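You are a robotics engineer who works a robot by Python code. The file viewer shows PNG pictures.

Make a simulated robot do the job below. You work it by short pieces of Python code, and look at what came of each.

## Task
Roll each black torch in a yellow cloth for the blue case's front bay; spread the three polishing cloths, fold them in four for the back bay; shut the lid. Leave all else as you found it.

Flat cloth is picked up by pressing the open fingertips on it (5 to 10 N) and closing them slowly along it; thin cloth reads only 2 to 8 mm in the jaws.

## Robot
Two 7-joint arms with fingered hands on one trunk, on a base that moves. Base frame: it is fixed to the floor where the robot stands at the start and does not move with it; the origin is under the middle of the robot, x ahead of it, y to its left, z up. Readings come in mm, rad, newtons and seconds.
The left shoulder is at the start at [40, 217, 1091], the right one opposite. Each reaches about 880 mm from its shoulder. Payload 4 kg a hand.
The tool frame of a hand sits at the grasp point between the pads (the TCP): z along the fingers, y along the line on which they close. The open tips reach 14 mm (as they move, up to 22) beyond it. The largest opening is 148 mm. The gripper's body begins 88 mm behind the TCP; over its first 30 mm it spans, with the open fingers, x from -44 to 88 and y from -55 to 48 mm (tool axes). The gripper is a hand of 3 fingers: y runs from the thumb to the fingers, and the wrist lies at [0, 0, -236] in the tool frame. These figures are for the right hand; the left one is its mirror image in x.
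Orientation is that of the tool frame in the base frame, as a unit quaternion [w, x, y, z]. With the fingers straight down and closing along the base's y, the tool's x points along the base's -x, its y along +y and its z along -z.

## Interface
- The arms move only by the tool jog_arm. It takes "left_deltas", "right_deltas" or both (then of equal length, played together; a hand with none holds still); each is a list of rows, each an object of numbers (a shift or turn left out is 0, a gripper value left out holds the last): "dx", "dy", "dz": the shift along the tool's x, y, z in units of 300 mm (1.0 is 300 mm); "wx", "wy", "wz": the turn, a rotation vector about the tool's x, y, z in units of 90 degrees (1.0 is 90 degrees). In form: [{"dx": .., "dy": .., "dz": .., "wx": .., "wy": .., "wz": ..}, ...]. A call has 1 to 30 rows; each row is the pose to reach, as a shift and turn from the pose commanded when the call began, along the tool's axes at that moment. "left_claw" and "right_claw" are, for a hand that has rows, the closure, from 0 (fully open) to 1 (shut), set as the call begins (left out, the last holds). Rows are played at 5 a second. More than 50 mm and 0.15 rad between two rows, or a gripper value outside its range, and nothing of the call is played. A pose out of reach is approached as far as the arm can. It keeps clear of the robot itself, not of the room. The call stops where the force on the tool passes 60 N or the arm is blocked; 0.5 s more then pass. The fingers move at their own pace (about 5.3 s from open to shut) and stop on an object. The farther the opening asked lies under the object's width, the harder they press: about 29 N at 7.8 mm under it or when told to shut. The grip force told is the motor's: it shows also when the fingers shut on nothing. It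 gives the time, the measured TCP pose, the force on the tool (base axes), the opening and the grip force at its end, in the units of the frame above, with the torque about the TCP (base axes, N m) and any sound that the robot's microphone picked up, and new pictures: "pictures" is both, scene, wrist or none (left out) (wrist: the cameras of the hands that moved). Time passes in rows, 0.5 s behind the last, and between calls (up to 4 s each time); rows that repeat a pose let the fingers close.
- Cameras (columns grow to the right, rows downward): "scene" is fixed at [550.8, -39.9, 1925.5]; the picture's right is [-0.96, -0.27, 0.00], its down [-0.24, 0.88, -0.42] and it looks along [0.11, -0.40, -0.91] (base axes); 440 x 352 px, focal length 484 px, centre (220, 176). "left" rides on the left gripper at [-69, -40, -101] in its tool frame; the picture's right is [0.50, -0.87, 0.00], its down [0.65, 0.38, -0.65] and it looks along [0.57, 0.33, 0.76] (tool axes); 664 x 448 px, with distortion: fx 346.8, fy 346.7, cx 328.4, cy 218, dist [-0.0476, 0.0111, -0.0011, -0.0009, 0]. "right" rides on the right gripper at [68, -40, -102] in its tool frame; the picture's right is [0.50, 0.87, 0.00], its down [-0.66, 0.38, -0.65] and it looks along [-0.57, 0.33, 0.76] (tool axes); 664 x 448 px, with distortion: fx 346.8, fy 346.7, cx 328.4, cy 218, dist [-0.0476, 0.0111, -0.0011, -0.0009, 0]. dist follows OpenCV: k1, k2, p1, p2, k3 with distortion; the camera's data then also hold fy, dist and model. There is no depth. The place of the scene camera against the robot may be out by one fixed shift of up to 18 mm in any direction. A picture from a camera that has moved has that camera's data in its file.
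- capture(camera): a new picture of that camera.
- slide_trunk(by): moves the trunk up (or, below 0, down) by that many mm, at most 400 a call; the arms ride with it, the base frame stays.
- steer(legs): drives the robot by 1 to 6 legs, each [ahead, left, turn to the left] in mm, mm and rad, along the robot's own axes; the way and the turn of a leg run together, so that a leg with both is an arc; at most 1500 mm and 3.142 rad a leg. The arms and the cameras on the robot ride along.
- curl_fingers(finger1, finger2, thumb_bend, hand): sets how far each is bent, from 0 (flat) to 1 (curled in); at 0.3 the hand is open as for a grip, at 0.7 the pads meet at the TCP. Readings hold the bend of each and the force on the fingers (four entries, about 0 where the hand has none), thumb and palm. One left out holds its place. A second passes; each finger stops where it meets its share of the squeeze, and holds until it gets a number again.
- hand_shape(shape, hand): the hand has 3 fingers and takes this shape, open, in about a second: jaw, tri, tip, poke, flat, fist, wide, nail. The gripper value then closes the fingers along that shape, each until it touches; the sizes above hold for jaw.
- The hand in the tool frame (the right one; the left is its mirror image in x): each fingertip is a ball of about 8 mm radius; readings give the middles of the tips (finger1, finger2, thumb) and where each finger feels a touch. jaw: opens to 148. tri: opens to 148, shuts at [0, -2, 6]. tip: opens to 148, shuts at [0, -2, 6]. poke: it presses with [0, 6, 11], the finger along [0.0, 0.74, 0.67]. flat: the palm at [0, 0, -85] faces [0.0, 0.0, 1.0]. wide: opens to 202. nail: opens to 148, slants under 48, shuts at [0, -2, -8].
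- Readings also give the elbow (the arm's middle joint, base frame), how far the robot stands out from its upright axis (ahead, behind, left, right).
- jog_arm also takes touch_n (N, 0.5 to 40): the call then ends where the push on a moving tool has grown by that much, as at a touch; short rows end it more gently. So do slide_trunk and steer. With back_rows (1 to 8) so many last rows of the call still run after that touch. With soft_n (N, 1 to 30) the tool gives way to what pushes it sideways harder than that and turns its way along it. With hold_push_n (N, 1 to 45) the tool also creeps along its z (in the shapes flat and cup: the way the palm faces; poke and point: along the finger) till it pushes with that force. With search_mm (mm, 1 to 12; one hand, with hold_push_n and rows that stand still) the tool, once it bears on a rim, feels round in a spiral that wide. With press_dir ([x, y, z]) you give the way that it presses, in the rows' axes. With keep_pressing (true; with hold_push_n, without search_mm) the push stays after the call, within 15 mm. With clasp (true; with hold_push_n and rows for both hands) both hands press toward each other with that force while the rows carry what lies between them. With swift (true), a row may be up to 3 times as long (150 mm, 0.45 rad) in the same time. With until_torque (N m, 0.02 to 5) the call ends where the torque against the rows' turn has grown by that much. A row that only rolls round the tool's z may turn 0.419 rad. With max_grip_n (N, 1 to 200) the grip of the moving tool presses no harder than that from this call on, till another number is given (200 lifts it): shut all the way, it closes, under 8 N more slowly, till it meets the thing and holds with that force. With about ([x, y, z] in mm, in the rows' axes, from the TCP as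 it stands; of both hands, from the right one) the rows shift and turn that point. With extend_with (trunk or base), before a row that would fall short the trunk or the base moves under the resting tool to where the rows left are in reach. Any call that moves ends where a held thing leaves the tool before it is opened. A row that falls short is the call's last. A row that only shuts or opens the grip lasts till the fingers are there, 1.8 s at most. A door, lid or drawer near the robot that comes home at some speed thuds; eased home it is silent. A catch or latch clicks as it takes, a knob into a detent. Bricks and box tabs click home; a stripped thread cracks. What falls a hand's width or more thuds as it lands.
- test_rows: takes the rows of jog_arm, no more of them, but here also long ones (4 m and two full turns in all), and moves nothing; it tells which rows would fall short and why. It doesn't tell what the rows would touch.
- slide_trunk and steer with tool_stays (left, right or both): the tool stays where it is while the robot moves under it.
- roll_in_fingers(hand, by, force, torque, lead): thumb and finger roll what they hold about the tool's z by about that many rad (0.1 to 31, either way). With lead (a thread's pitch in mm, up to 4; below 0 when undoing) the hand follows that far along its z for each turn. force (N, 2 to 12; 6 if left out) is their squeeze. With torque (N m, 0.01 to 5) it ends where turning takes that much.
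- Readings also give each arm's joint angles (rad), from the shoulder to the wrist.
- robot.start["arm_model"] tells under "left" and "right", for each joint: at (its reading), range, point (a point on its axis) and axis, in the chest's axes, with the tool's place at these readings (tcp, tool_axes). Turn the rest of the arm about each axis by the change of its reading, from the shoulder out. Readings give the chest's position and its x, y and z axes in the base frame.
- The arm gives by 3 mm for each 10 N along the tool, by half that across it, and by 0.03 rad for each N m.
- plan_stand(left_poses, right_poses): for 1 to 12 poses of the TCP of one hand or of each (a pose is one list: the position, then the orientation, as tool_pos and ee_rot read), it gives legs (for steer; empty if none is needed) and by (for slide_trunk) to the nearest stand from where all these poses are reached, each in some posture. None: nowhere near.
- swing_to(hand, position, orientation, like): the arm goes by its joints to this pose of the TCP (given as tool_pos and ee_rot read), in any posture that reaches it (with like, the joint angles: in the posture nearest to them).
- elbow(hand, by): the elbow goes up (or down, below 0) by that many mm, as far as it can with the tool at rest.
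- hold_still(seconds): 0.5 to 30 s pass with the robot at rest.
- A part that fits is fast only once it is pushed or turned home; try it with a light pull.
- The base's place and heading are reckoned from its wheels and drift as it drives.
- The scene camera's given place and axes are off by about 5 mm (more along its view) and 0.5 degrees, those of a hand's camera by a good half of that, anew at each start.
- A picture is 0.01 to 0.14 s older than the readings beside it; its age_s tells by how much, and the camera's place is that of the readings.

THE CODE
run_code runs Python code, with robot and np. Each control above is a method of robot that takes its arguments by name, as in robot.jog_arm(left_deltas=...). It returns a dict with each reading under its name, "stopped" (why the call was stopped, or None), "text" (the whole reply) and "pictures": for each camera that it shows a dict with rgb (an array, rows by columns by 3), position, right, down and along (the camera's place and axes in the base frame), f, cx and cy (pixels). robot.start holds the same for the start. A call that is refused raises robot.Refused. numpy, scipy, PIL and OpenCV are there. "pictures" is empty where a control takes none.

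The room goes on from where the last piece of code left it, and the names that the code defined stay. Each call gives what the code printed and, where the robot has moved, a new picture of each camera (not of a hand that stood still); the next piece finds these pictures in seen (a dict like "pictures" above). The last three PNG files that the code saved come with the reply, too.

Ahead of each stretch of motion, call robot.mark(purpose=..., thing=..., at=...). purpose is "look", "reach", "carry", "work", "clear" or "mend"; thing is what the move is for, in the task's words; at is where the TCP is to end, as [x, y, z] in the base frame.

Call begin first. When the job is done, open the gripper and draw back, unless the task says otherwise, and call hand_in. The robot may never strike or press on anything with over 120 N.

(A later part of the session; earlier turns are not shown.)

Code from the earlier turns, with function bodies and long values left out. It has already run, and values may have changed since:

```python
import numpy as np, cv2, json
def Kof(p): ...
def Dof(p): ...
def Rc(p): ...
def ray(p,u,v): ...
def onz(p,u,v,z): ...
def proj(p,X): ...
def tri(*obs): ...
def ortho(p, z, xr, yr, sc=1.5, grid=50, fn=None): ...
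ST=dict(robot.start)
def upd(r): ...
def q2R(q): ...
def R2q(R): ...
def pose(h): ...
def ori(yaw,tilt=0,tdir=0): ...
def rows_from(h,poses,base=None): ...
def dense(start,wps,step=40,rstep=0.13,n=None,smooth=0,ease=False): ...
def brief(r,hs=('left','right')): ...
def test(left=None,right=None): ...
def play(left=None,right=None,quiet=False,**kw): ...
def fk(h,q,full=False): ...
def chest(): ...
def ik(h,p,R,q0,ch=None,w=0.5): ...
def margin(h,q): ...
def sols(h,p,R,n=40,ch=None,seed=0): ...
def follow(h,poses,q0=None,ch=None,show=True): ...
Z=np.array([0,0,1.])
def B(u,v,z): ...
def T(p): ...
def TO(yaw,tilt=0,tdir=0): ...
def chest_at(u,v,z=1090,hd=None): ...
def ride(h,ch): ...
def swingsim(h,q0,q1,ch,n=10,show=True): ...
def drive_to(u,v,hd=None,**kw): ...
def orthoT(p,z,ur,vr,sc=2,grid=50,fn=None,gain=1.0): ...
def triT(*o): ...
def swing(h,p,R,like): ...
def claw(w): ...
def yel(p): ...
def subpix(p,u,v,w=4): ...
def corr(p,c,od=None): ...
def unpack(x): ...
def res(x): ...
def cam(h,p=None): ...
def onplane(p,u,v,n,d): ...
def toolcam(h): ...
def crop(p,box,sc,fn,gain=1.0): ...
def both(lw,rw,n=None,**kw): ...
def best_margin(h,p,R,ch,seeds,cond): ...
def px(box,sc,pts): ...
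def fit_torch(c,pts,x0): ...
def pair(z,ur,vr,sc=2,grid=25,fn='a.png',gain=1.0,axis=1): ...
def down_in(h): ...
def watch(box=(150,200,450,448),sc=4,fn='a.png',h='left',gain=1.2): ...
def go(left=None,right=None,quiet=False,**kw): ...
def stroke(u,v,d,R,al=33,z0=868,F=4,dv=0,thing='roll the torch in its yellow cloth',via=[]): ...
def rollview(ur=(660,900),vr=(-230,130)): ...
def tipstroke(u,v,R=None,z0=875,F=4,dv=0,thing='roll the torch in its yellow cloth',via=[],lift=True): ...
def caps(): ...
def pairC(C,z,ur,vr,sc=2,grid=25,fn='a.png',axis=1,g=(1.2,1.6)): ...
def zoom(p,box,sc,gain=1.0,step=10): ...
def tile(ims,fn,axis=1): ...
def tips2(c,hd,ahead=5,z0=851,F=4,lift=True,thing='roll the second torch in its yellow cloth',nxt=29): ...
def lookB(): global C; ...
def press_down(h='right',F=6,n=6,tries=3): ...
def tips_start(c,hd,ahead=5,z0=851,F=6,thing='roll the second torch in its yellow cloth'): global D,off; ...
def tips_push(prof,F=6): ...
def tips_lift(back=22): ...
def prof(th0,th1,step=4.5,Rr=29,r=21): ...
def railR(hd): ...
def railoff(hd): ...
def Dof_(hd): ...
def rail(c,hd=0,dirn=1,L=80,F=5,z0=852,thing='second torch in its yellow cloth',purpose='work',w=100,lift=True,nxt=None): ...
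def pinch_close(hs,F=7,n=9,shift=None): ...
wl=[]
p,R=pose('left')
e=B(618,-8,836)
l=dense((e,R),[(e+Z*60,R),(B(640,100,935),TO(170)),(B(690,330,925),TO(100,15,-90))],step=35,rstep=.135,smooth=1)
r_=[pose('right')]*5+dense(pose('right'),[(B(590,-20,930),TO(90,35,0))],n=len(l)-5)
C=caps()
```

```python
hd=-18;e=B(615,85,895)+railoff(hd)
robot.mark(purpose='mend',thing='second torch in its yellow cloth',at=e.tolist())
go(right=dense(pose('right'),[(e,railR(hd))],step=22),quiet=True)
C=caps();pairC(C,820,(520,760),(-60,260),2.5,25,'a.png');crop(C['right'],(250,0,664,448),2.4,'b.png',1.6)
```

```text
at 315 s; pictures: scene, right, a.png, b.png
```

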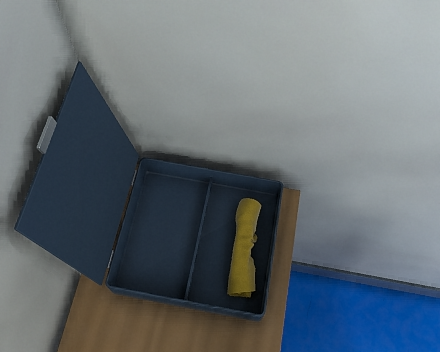

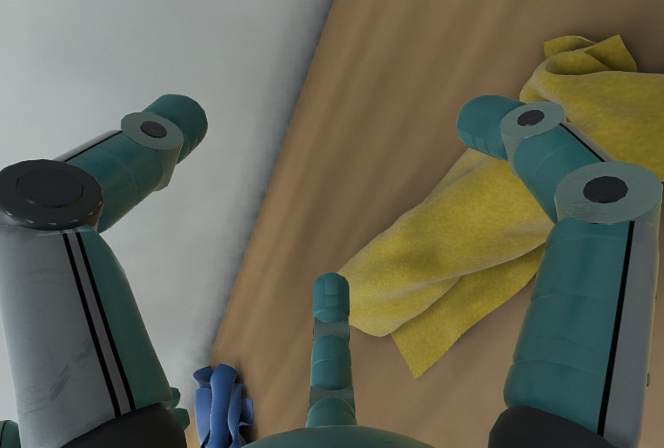

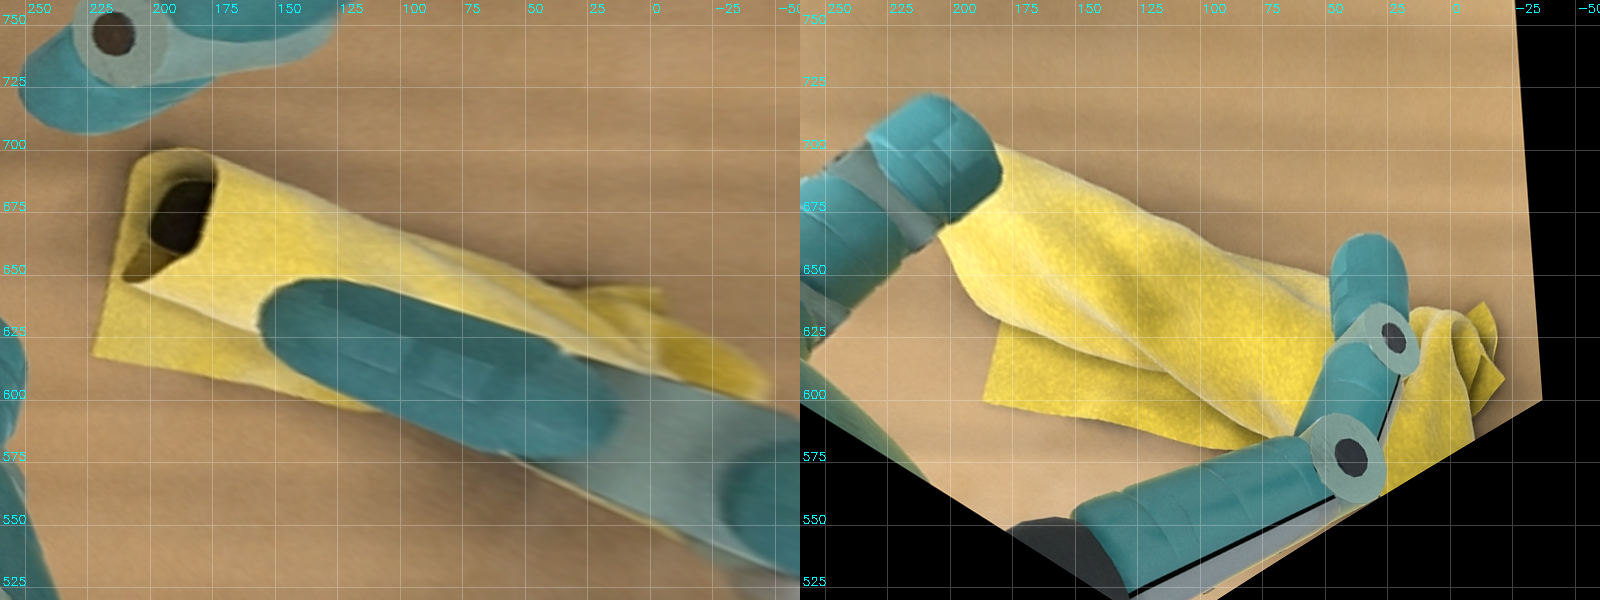

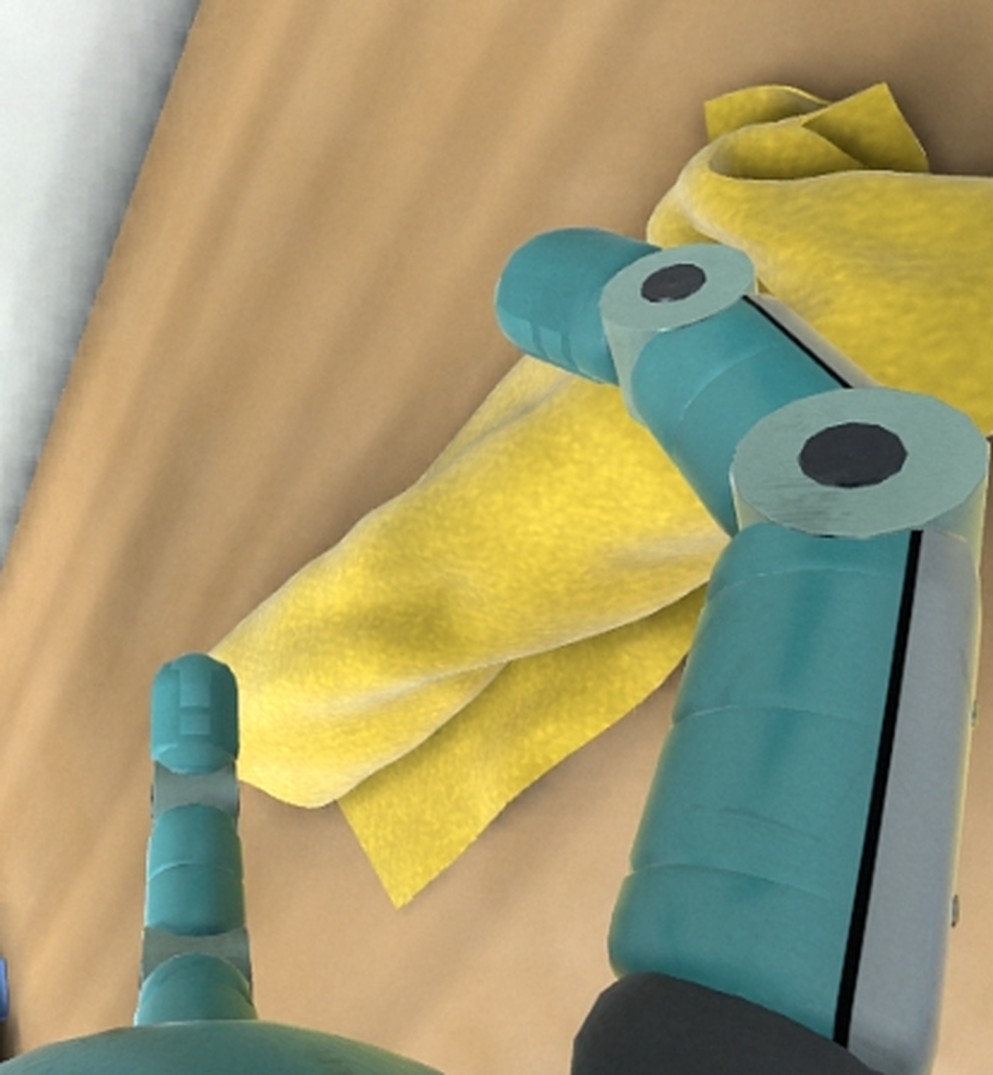

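```python
def rail(c,hd=0,L=80,F=5,z0=852,dz=None,thing='second torch in its yellow cloth',purpose='work',w=100,lift=True,ahead=3,step=6):
    D=Dof_(hd);R=railR(hd);o=railoff(hd);dz=13*L/80 if dz is None else dz
    tip=B(c[0],c[1],z0)+D*ahead
    robot.mark(purpose=purpose,thing=thing,at=(tip+o+D*L).tolist())
    p0,R0_=pose('right');wps=[(tip+o,R)]
    if np.linalg.norm((p0-tip-o)[:2])>8: wps=[(tip+o+Z*16,R)]+wps
    go(right=dense((p0,R0_),wps,step=22,smooth=1),right_claw=claw(w),quiet=True)
    press_down(F=F)
    print('touch tip',T(pose('right')[0]-o),ST['right_ft_force'],ST['right_finger forces'],ST['right_gripper_width'])
    p,R=pose('right');n=int(L/step)
    r=go(right=[(p+(D*L-Z*dz)*k/n,R) for k in range(1,n+1)],hold_push_n=F,press_dir=down_in('right'),quiet=True)
    print('end tip',T(pose('right')[0]-o),ST['right_ft_force'],r['stopped'])
    if lift:
        p,R=pose('right');e=p.copy();e[2]=885+o[2];e2=e-D*45;e2[2]=895+o[2]
        go(right=dense((p,R),[(e,R),(e2,R)],step=20,smooth=1),quiet=True)
rail((638,106),-20,L=75,F=6,dz=18,purpose='mend',z0=851,ahead=-2)
C=caps();pairC(C,820,(540,800),(-60,260),2.5,25,'a.png');tile([zoom(C['left'],(250,140,440,330),3.6,1.3,20),zoom(C['right'],(250,0,664,448),1.6,1.6,40)],'b.png')
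```

```text
touch tip [636.6 106.6 848.2] [0.8, -1.1, 6.0] [3.5, 0.1, 0.1, 0.1, 0.2, 0.1] 99.3
end tip [707.  80. 842.] [0.5, -1.7, 0.1] None
at 322 s; pictures: scene, right, a.png, b.png
```

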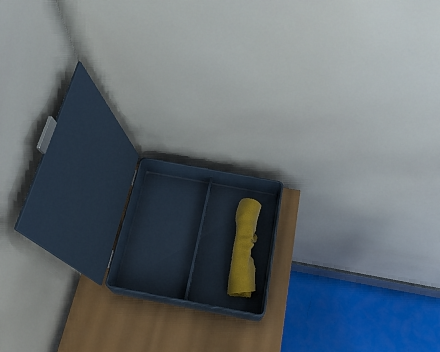

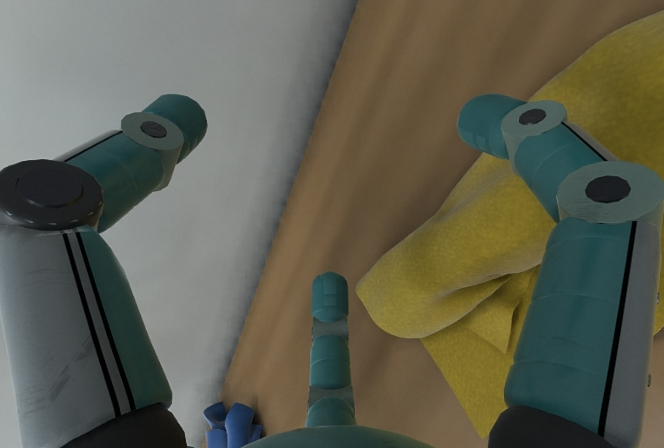

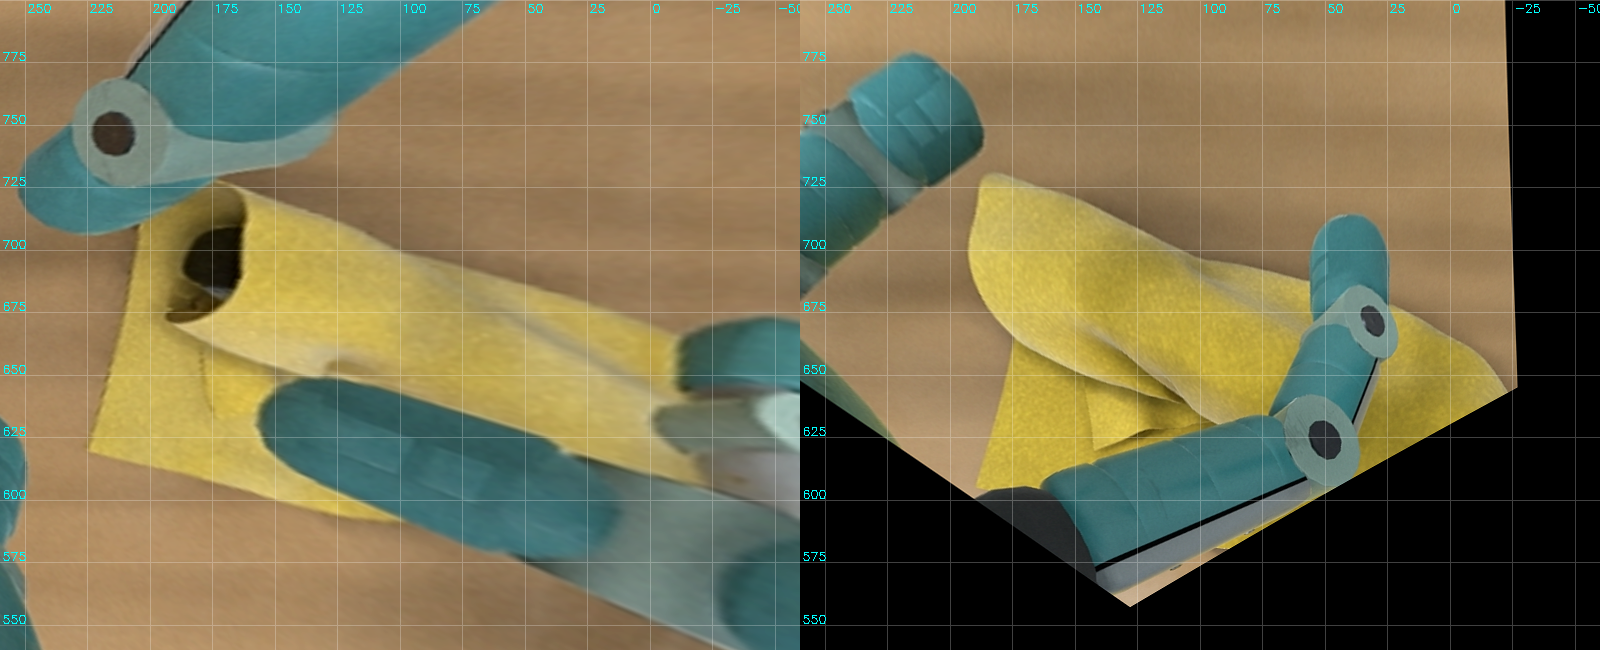

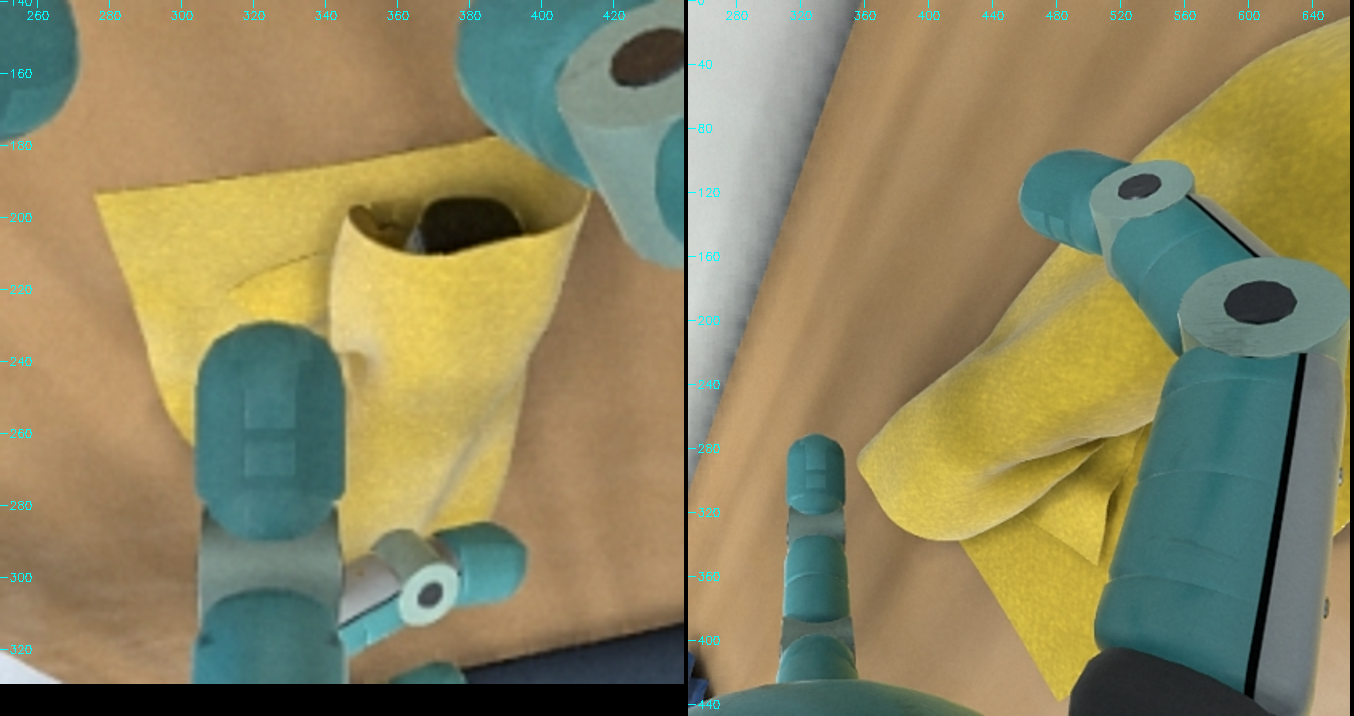

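```python
e=B(610,-45,925)
robot.mark(purpose='mend',thing='corner of the second yellow cloth',at=e.tolist())
l,r_=both([(B(650,265,915),TO(105,5,-90))],[(e,TO(80,10,0))],step=25)
go(l,r_,right_claw=claw(50),quiet=True)
C=caps();pairC(C,808,(500,780),(-80,260),2.4,25,'a.png');crop(C['right'],(120,40,520,360),3.2,'b.png',1.6);crop(C['left'],(180,80,480,330),4,'c.png',1.3)
```

```text
at 325 s; pictures: scene, right, left, a.png, b.png, c.png
```

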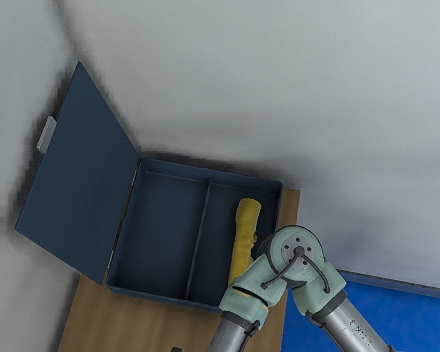

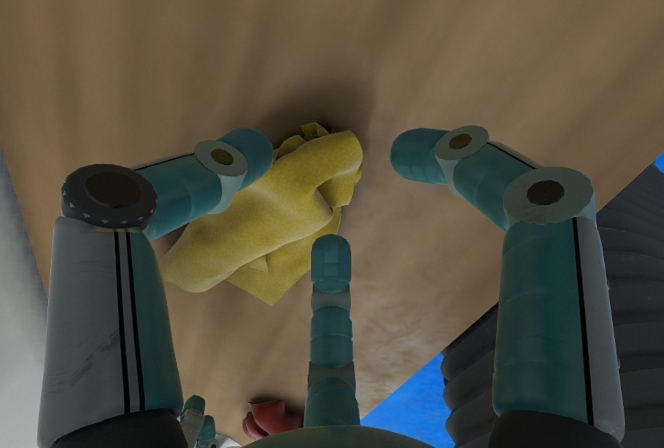

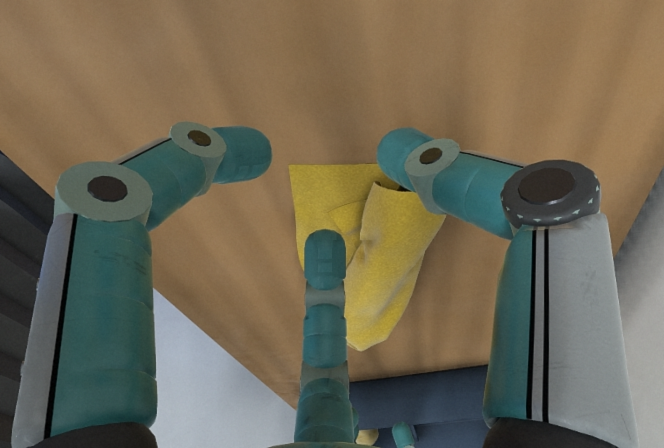

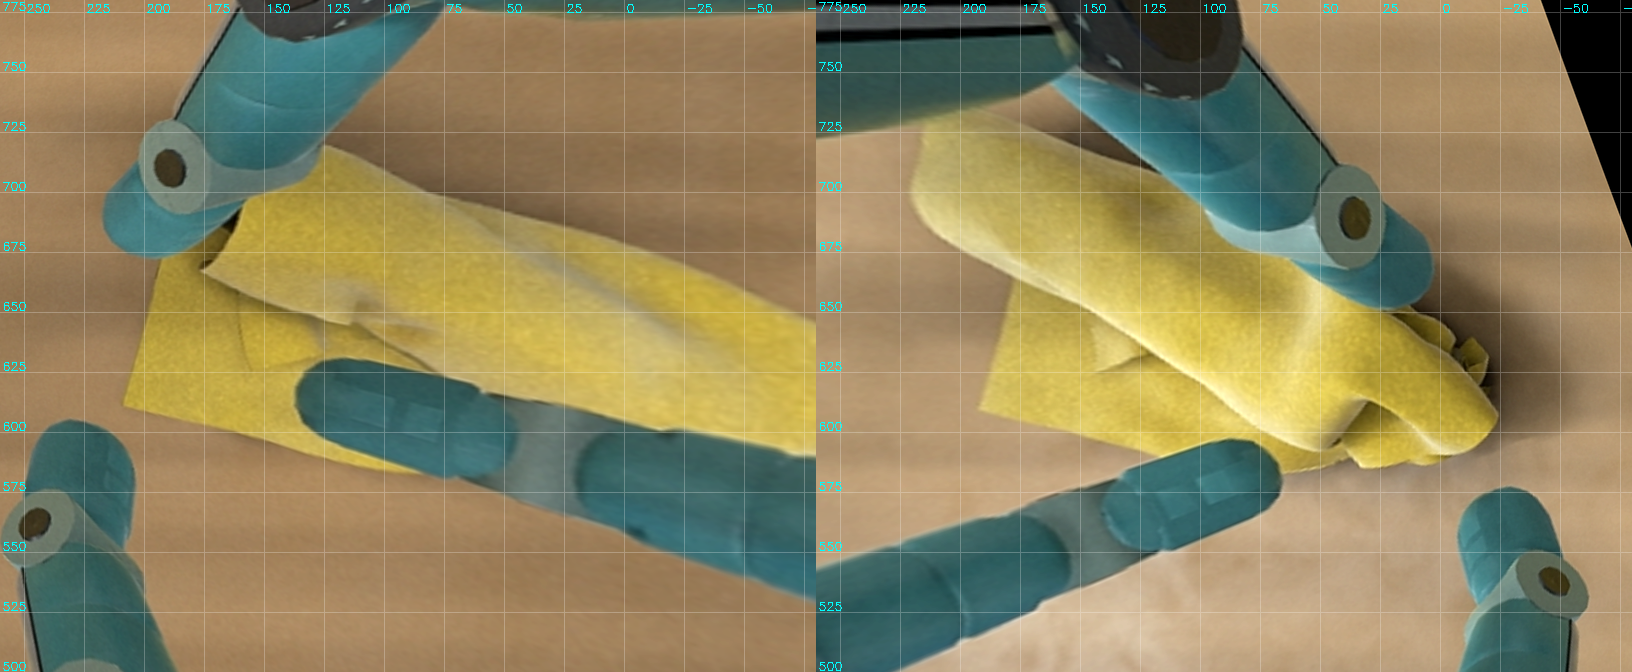

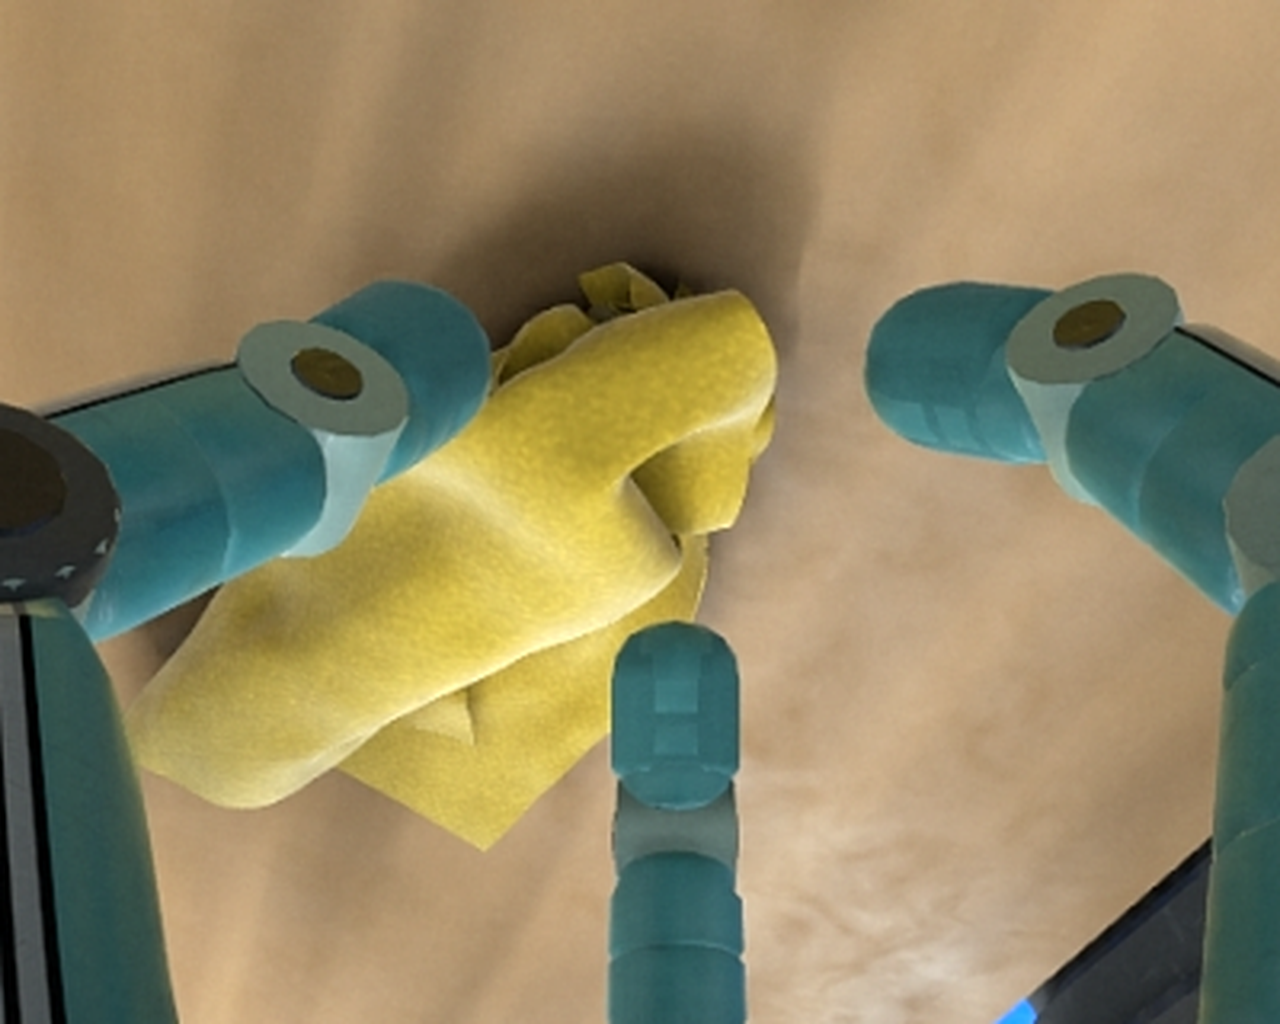

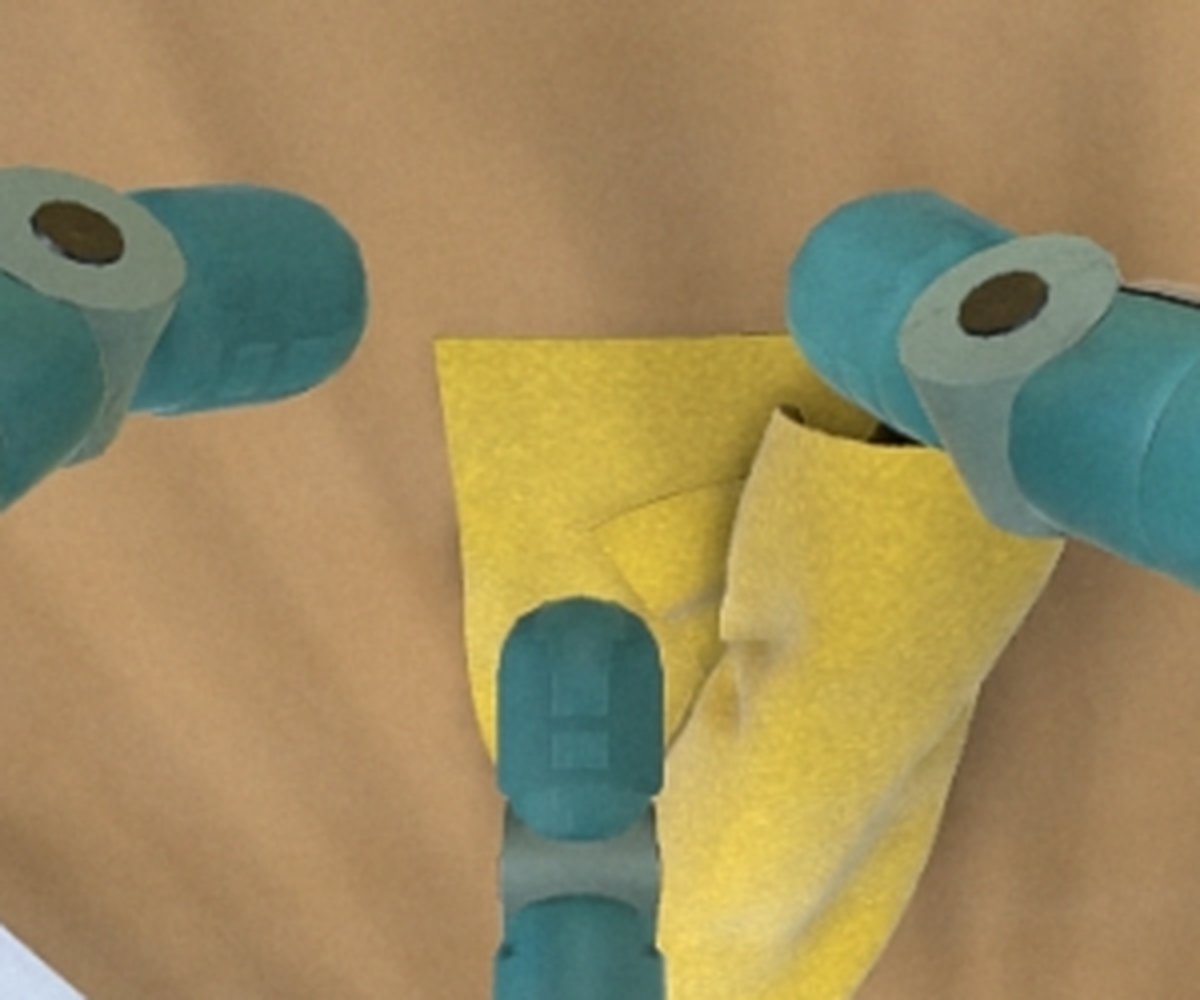

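```python
print(triT((C['left'],325,212.5),(C['right'],267.5,272)))
tg=B(643,161,820);Rl=TO(72)
robot.mark(purpose='mend',thing='corner of the second yellow cloth',at=tg.tolist())
l,r_=both([(B(645,175,875),TO(80)),(B(643,161,845),Rl),(tg,Rl)],[(B(620,-70,925),TO(80,10,0))],step=20,smooth=1)
go(l,r_,left_claw=claw(38))
C=caps();tile([zoom(C['left'],(150,40,520,330),2.3,1.3,20),zoom(C['right'],(130,100,400,390),2.3,1.6,20)],'a.png')
```

```text
(array([624.1, 150. , 802.4]), [1.5, 1.5])
t 327.6 stopped None
left pos [626.5 215.1 819.3] z [-0.0, -0.0, -1.0] y [-0.97, 0.23, 0.0] F [-0.2, 0.7, 0.1] w 36.4 gf 0.0 ff [0.0, 0.0, 0.1, 0.0, 0.1, 0.0] q [1.599, 0.243, -1.723, 1.59, -2.066, 1.705, 0.508] elb [509.0, 469.0, 1098.0]
right pos [624.1 -15.8 924.4] z [0.18, 0.01, -0.98] y [-0.98, 0.09, -0.17] F [0.3, -0.6, -0.1] w 50.2 gf 0.0 ff [0.0, 0.1, 0.0, 0.0, 0.0, 0.1] q [1.782, 0.827, -1.625, 2.042, 2.166, -1.862, -1.166] elb [474.0, -277.0, 1147.0]
  > left joints allow a turn about the tool's z of: [3.491, -2.967]
  > right joints allow a turn about the tool's z of: [4.538, -2.443]
at 328 s; pictures: scene, right, left, a.png
```

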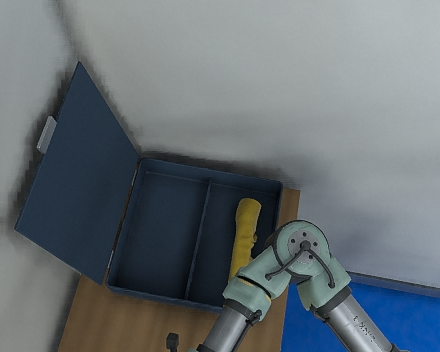

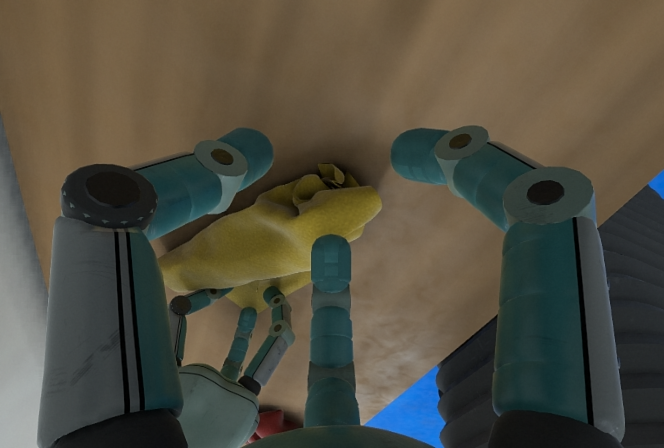

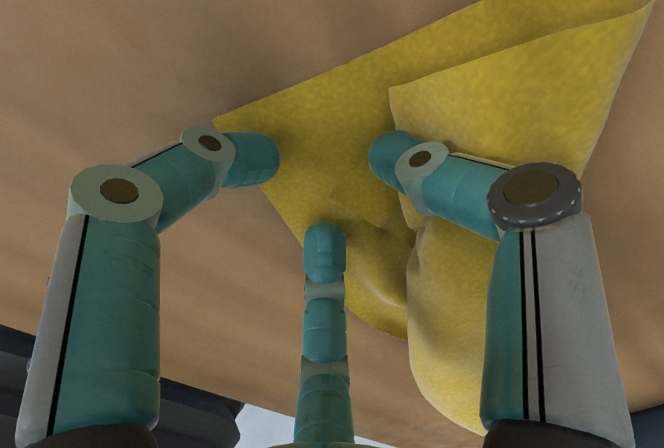

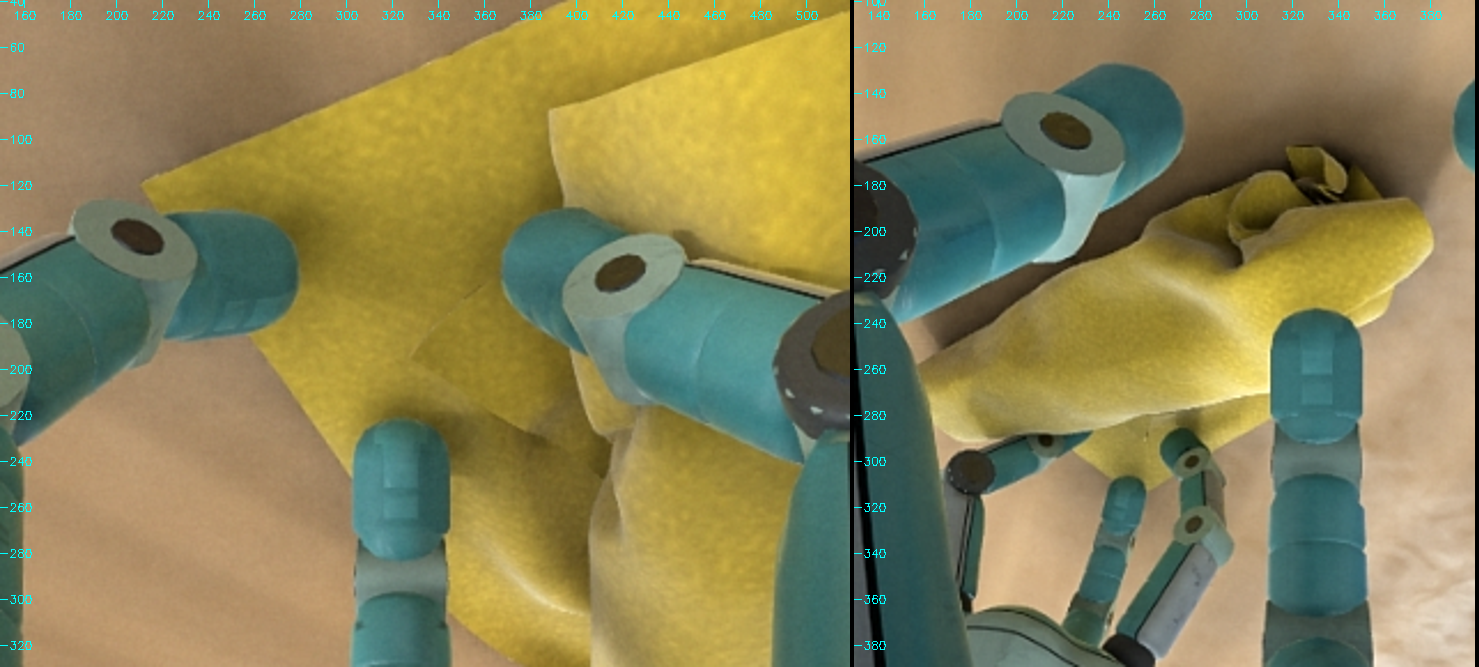

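```python
Rl=TO(72,32,-18);tg=B(660,160,835)
robot.mark(purpose='mend',thing='corner of the second yellow cloth',at=tg.tolist())
l=dense(pose('left'),[(B(638,163,845),TO(72,16,-18)),(B(652,162,848),Rl),(tg,Rl)],step=14,rstep=.12,smooth=1)
test(left=l)
go(l,left_claw=claw(32))
C=caps();tile([zoom(C['left'],(150,40,520,330),2.3,1.3,20),zoom(C['right'],(130,100,400,390),2.3,1.6,20)],'a.png')
```

```text
every row is in reach
left fingertips at the last pose, as now bent (base frame): [[642.0, 240.0, 824.0], [631.0, 195.0, 824.0], [669.0, 210.0, 845.0]]
t 329.3 stopped None
left pos [644.3 216.1 835.1] z [0.52, -0.12, -0.85] y [-0.83, 0.19, -0.53] F [0.4, -0.7, 0.1] w 32.2 gf 0.1 ff [0.0, 0.0, 0.0, 0.1, 0.0, 0.0] q [1.581, 0.38, -1.772, 2.047, -2.684, 1.564, 1.03] elb [493.0, 517.0, 1090.0]
  > left joints allow a turn about the tool's z of: [4.887, -2.269]
at 329 s; pictures: scene, left, a.png
```

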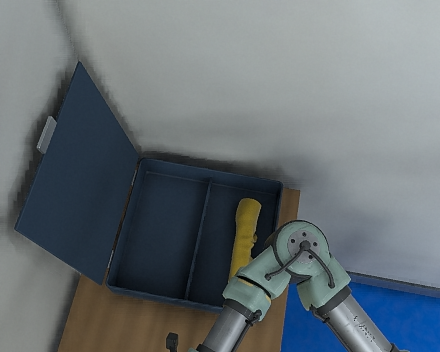

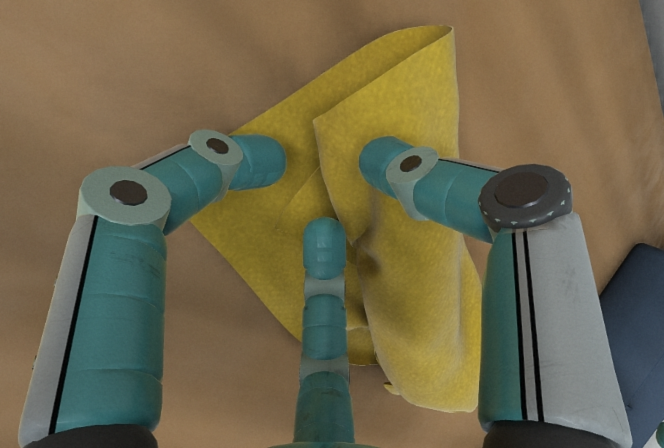

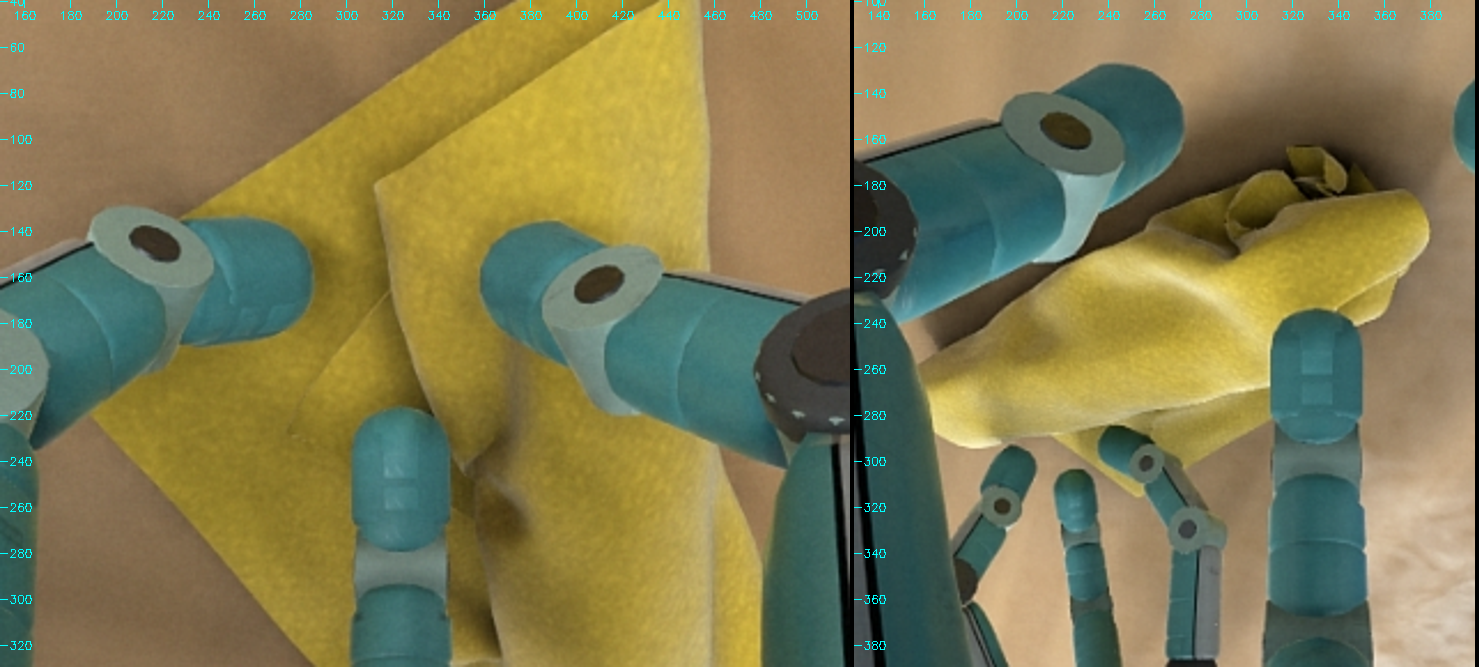

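```python
R=pose('left')[1];q=B(665,161,824)
robot.mark(purpose='mend',thing='corner of the second yellow cloth',at=B(675,165,870).tolist())
play(left=[(B(663,161,828),R),(q,R)],quiet=True)
play(left=[(q,R)]*7,left_claw=1.0)
go(left=dense((q,R),[(B(672,165,868),TO(72,20,-18))],step=14))
C=caps();tile([zoom(C['left'],(150,40,520,330),2.3,1.3,20),zoom(C['right'],(130,100,400,390),2.3,1.6,20)],'a.png')
```

```text
t 333.1 stopped None
left pos [648.7 216.7 823.7] z [0.52, -0.12, -0.85] y [-0.83, 0.19, -0.53] F [0.7, -0.4, 0.1] w 0.0 gf 28.7 ff [0.1, 0.0, 0.0, 0.0, 0.0, 0.0] q [1.557, 0.379, -1.778, 2.025, -2.7, 1.545, 1.026] elb [493.0, 517.0, 1081.0]
  > left joints allow a turn about the tool's z of: [4.887, -2.269]
t 334.5 stopped None
left pos [656.  221.6 869.1] z [0.34, -0.08, -0.94] y [-0.91, 0.22, -0.35] F [0.1, -0.4, -0.5] w 0.0 gf 3.2 ff [0.1, 0.1, 0.1, 0.0, 0.0, 0.1] q [1.667, 0.354, -1.695, 1.852, -2.323, 1.588, 0.761] elb [495.0, 508.0, 1122.0]
  > left joints allow a turn about the tool's z of: [4.014, -2.618]
at 335 s; pictures: scene, left, a.png
```

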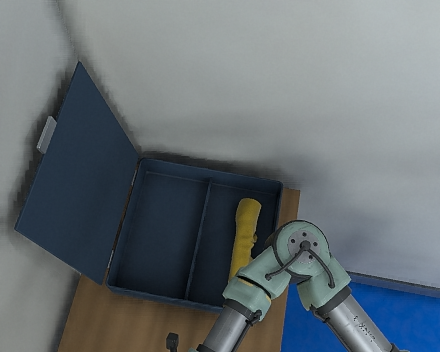

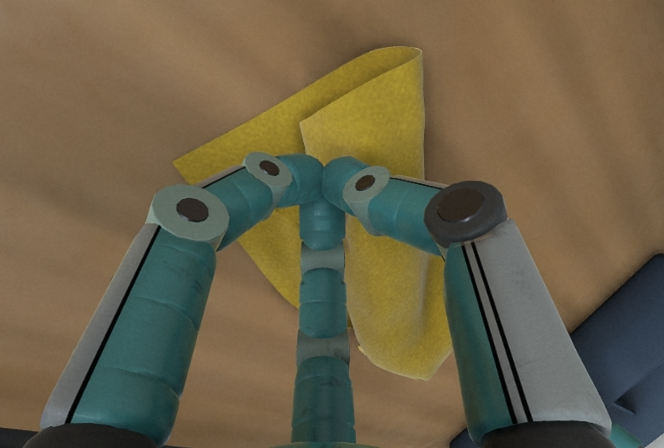

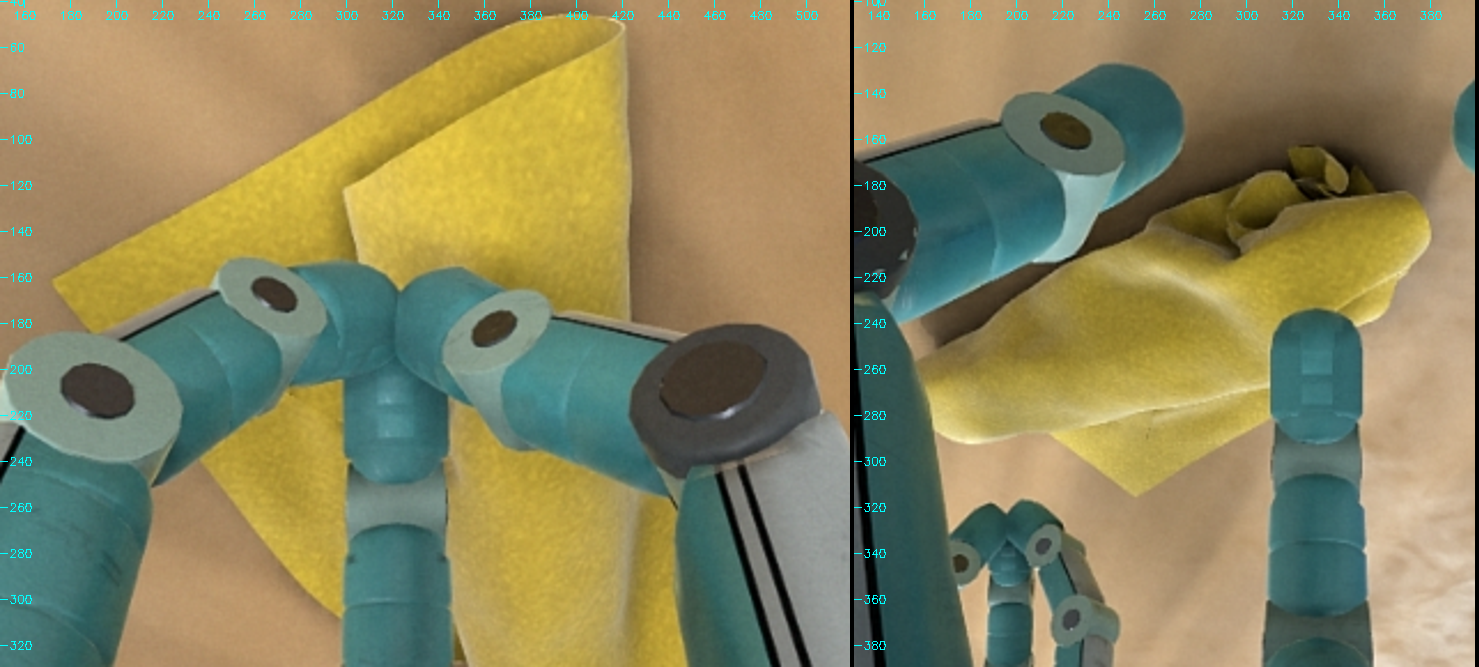

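```python
hd=-22
robot.mark(purpose='mend',thing='second torch in its yellow cloth',at=(B(662,98,870)+railoff(hd)).tolist())
l,r_=both([(B(690,230,905),TO(85,5,-18)),(B(740,335,925),TO(100,15,-90))],[(B(630,-20,925),TO(75,30,-20)),(B(660,98,880)+railoff(hd),railR(hd))],step=28,smooth=1)
go(l,r_,left_claw=claw(60),right_claw=claw(100),quiet=True)
rail((666,97),hd,L=85,F=5,dz=16,purpose='mend',z0=851,ahead=-3)
C=caps();pairC(C,820,(560,820),(-80,260),2.4,25,'a.png');tile([zoom(C['left'],(200,120,440,330),3.2,1.3,20),zoom(C['right'],(250,0,664,448),1.6,1.6,40)],'b.png')
```

```text
touch tip [663.5  98.  847.9] [1.0, -1.0, 4.9] [3.9, 0.1, 0.0, 0.0, 0.1, 0.0] 99.6
end tip [742.   66.8 832. ] [-0.2, -0.9, 0.5] None
at 345 s; pictures: scene, right, left, a.png, b.png
```

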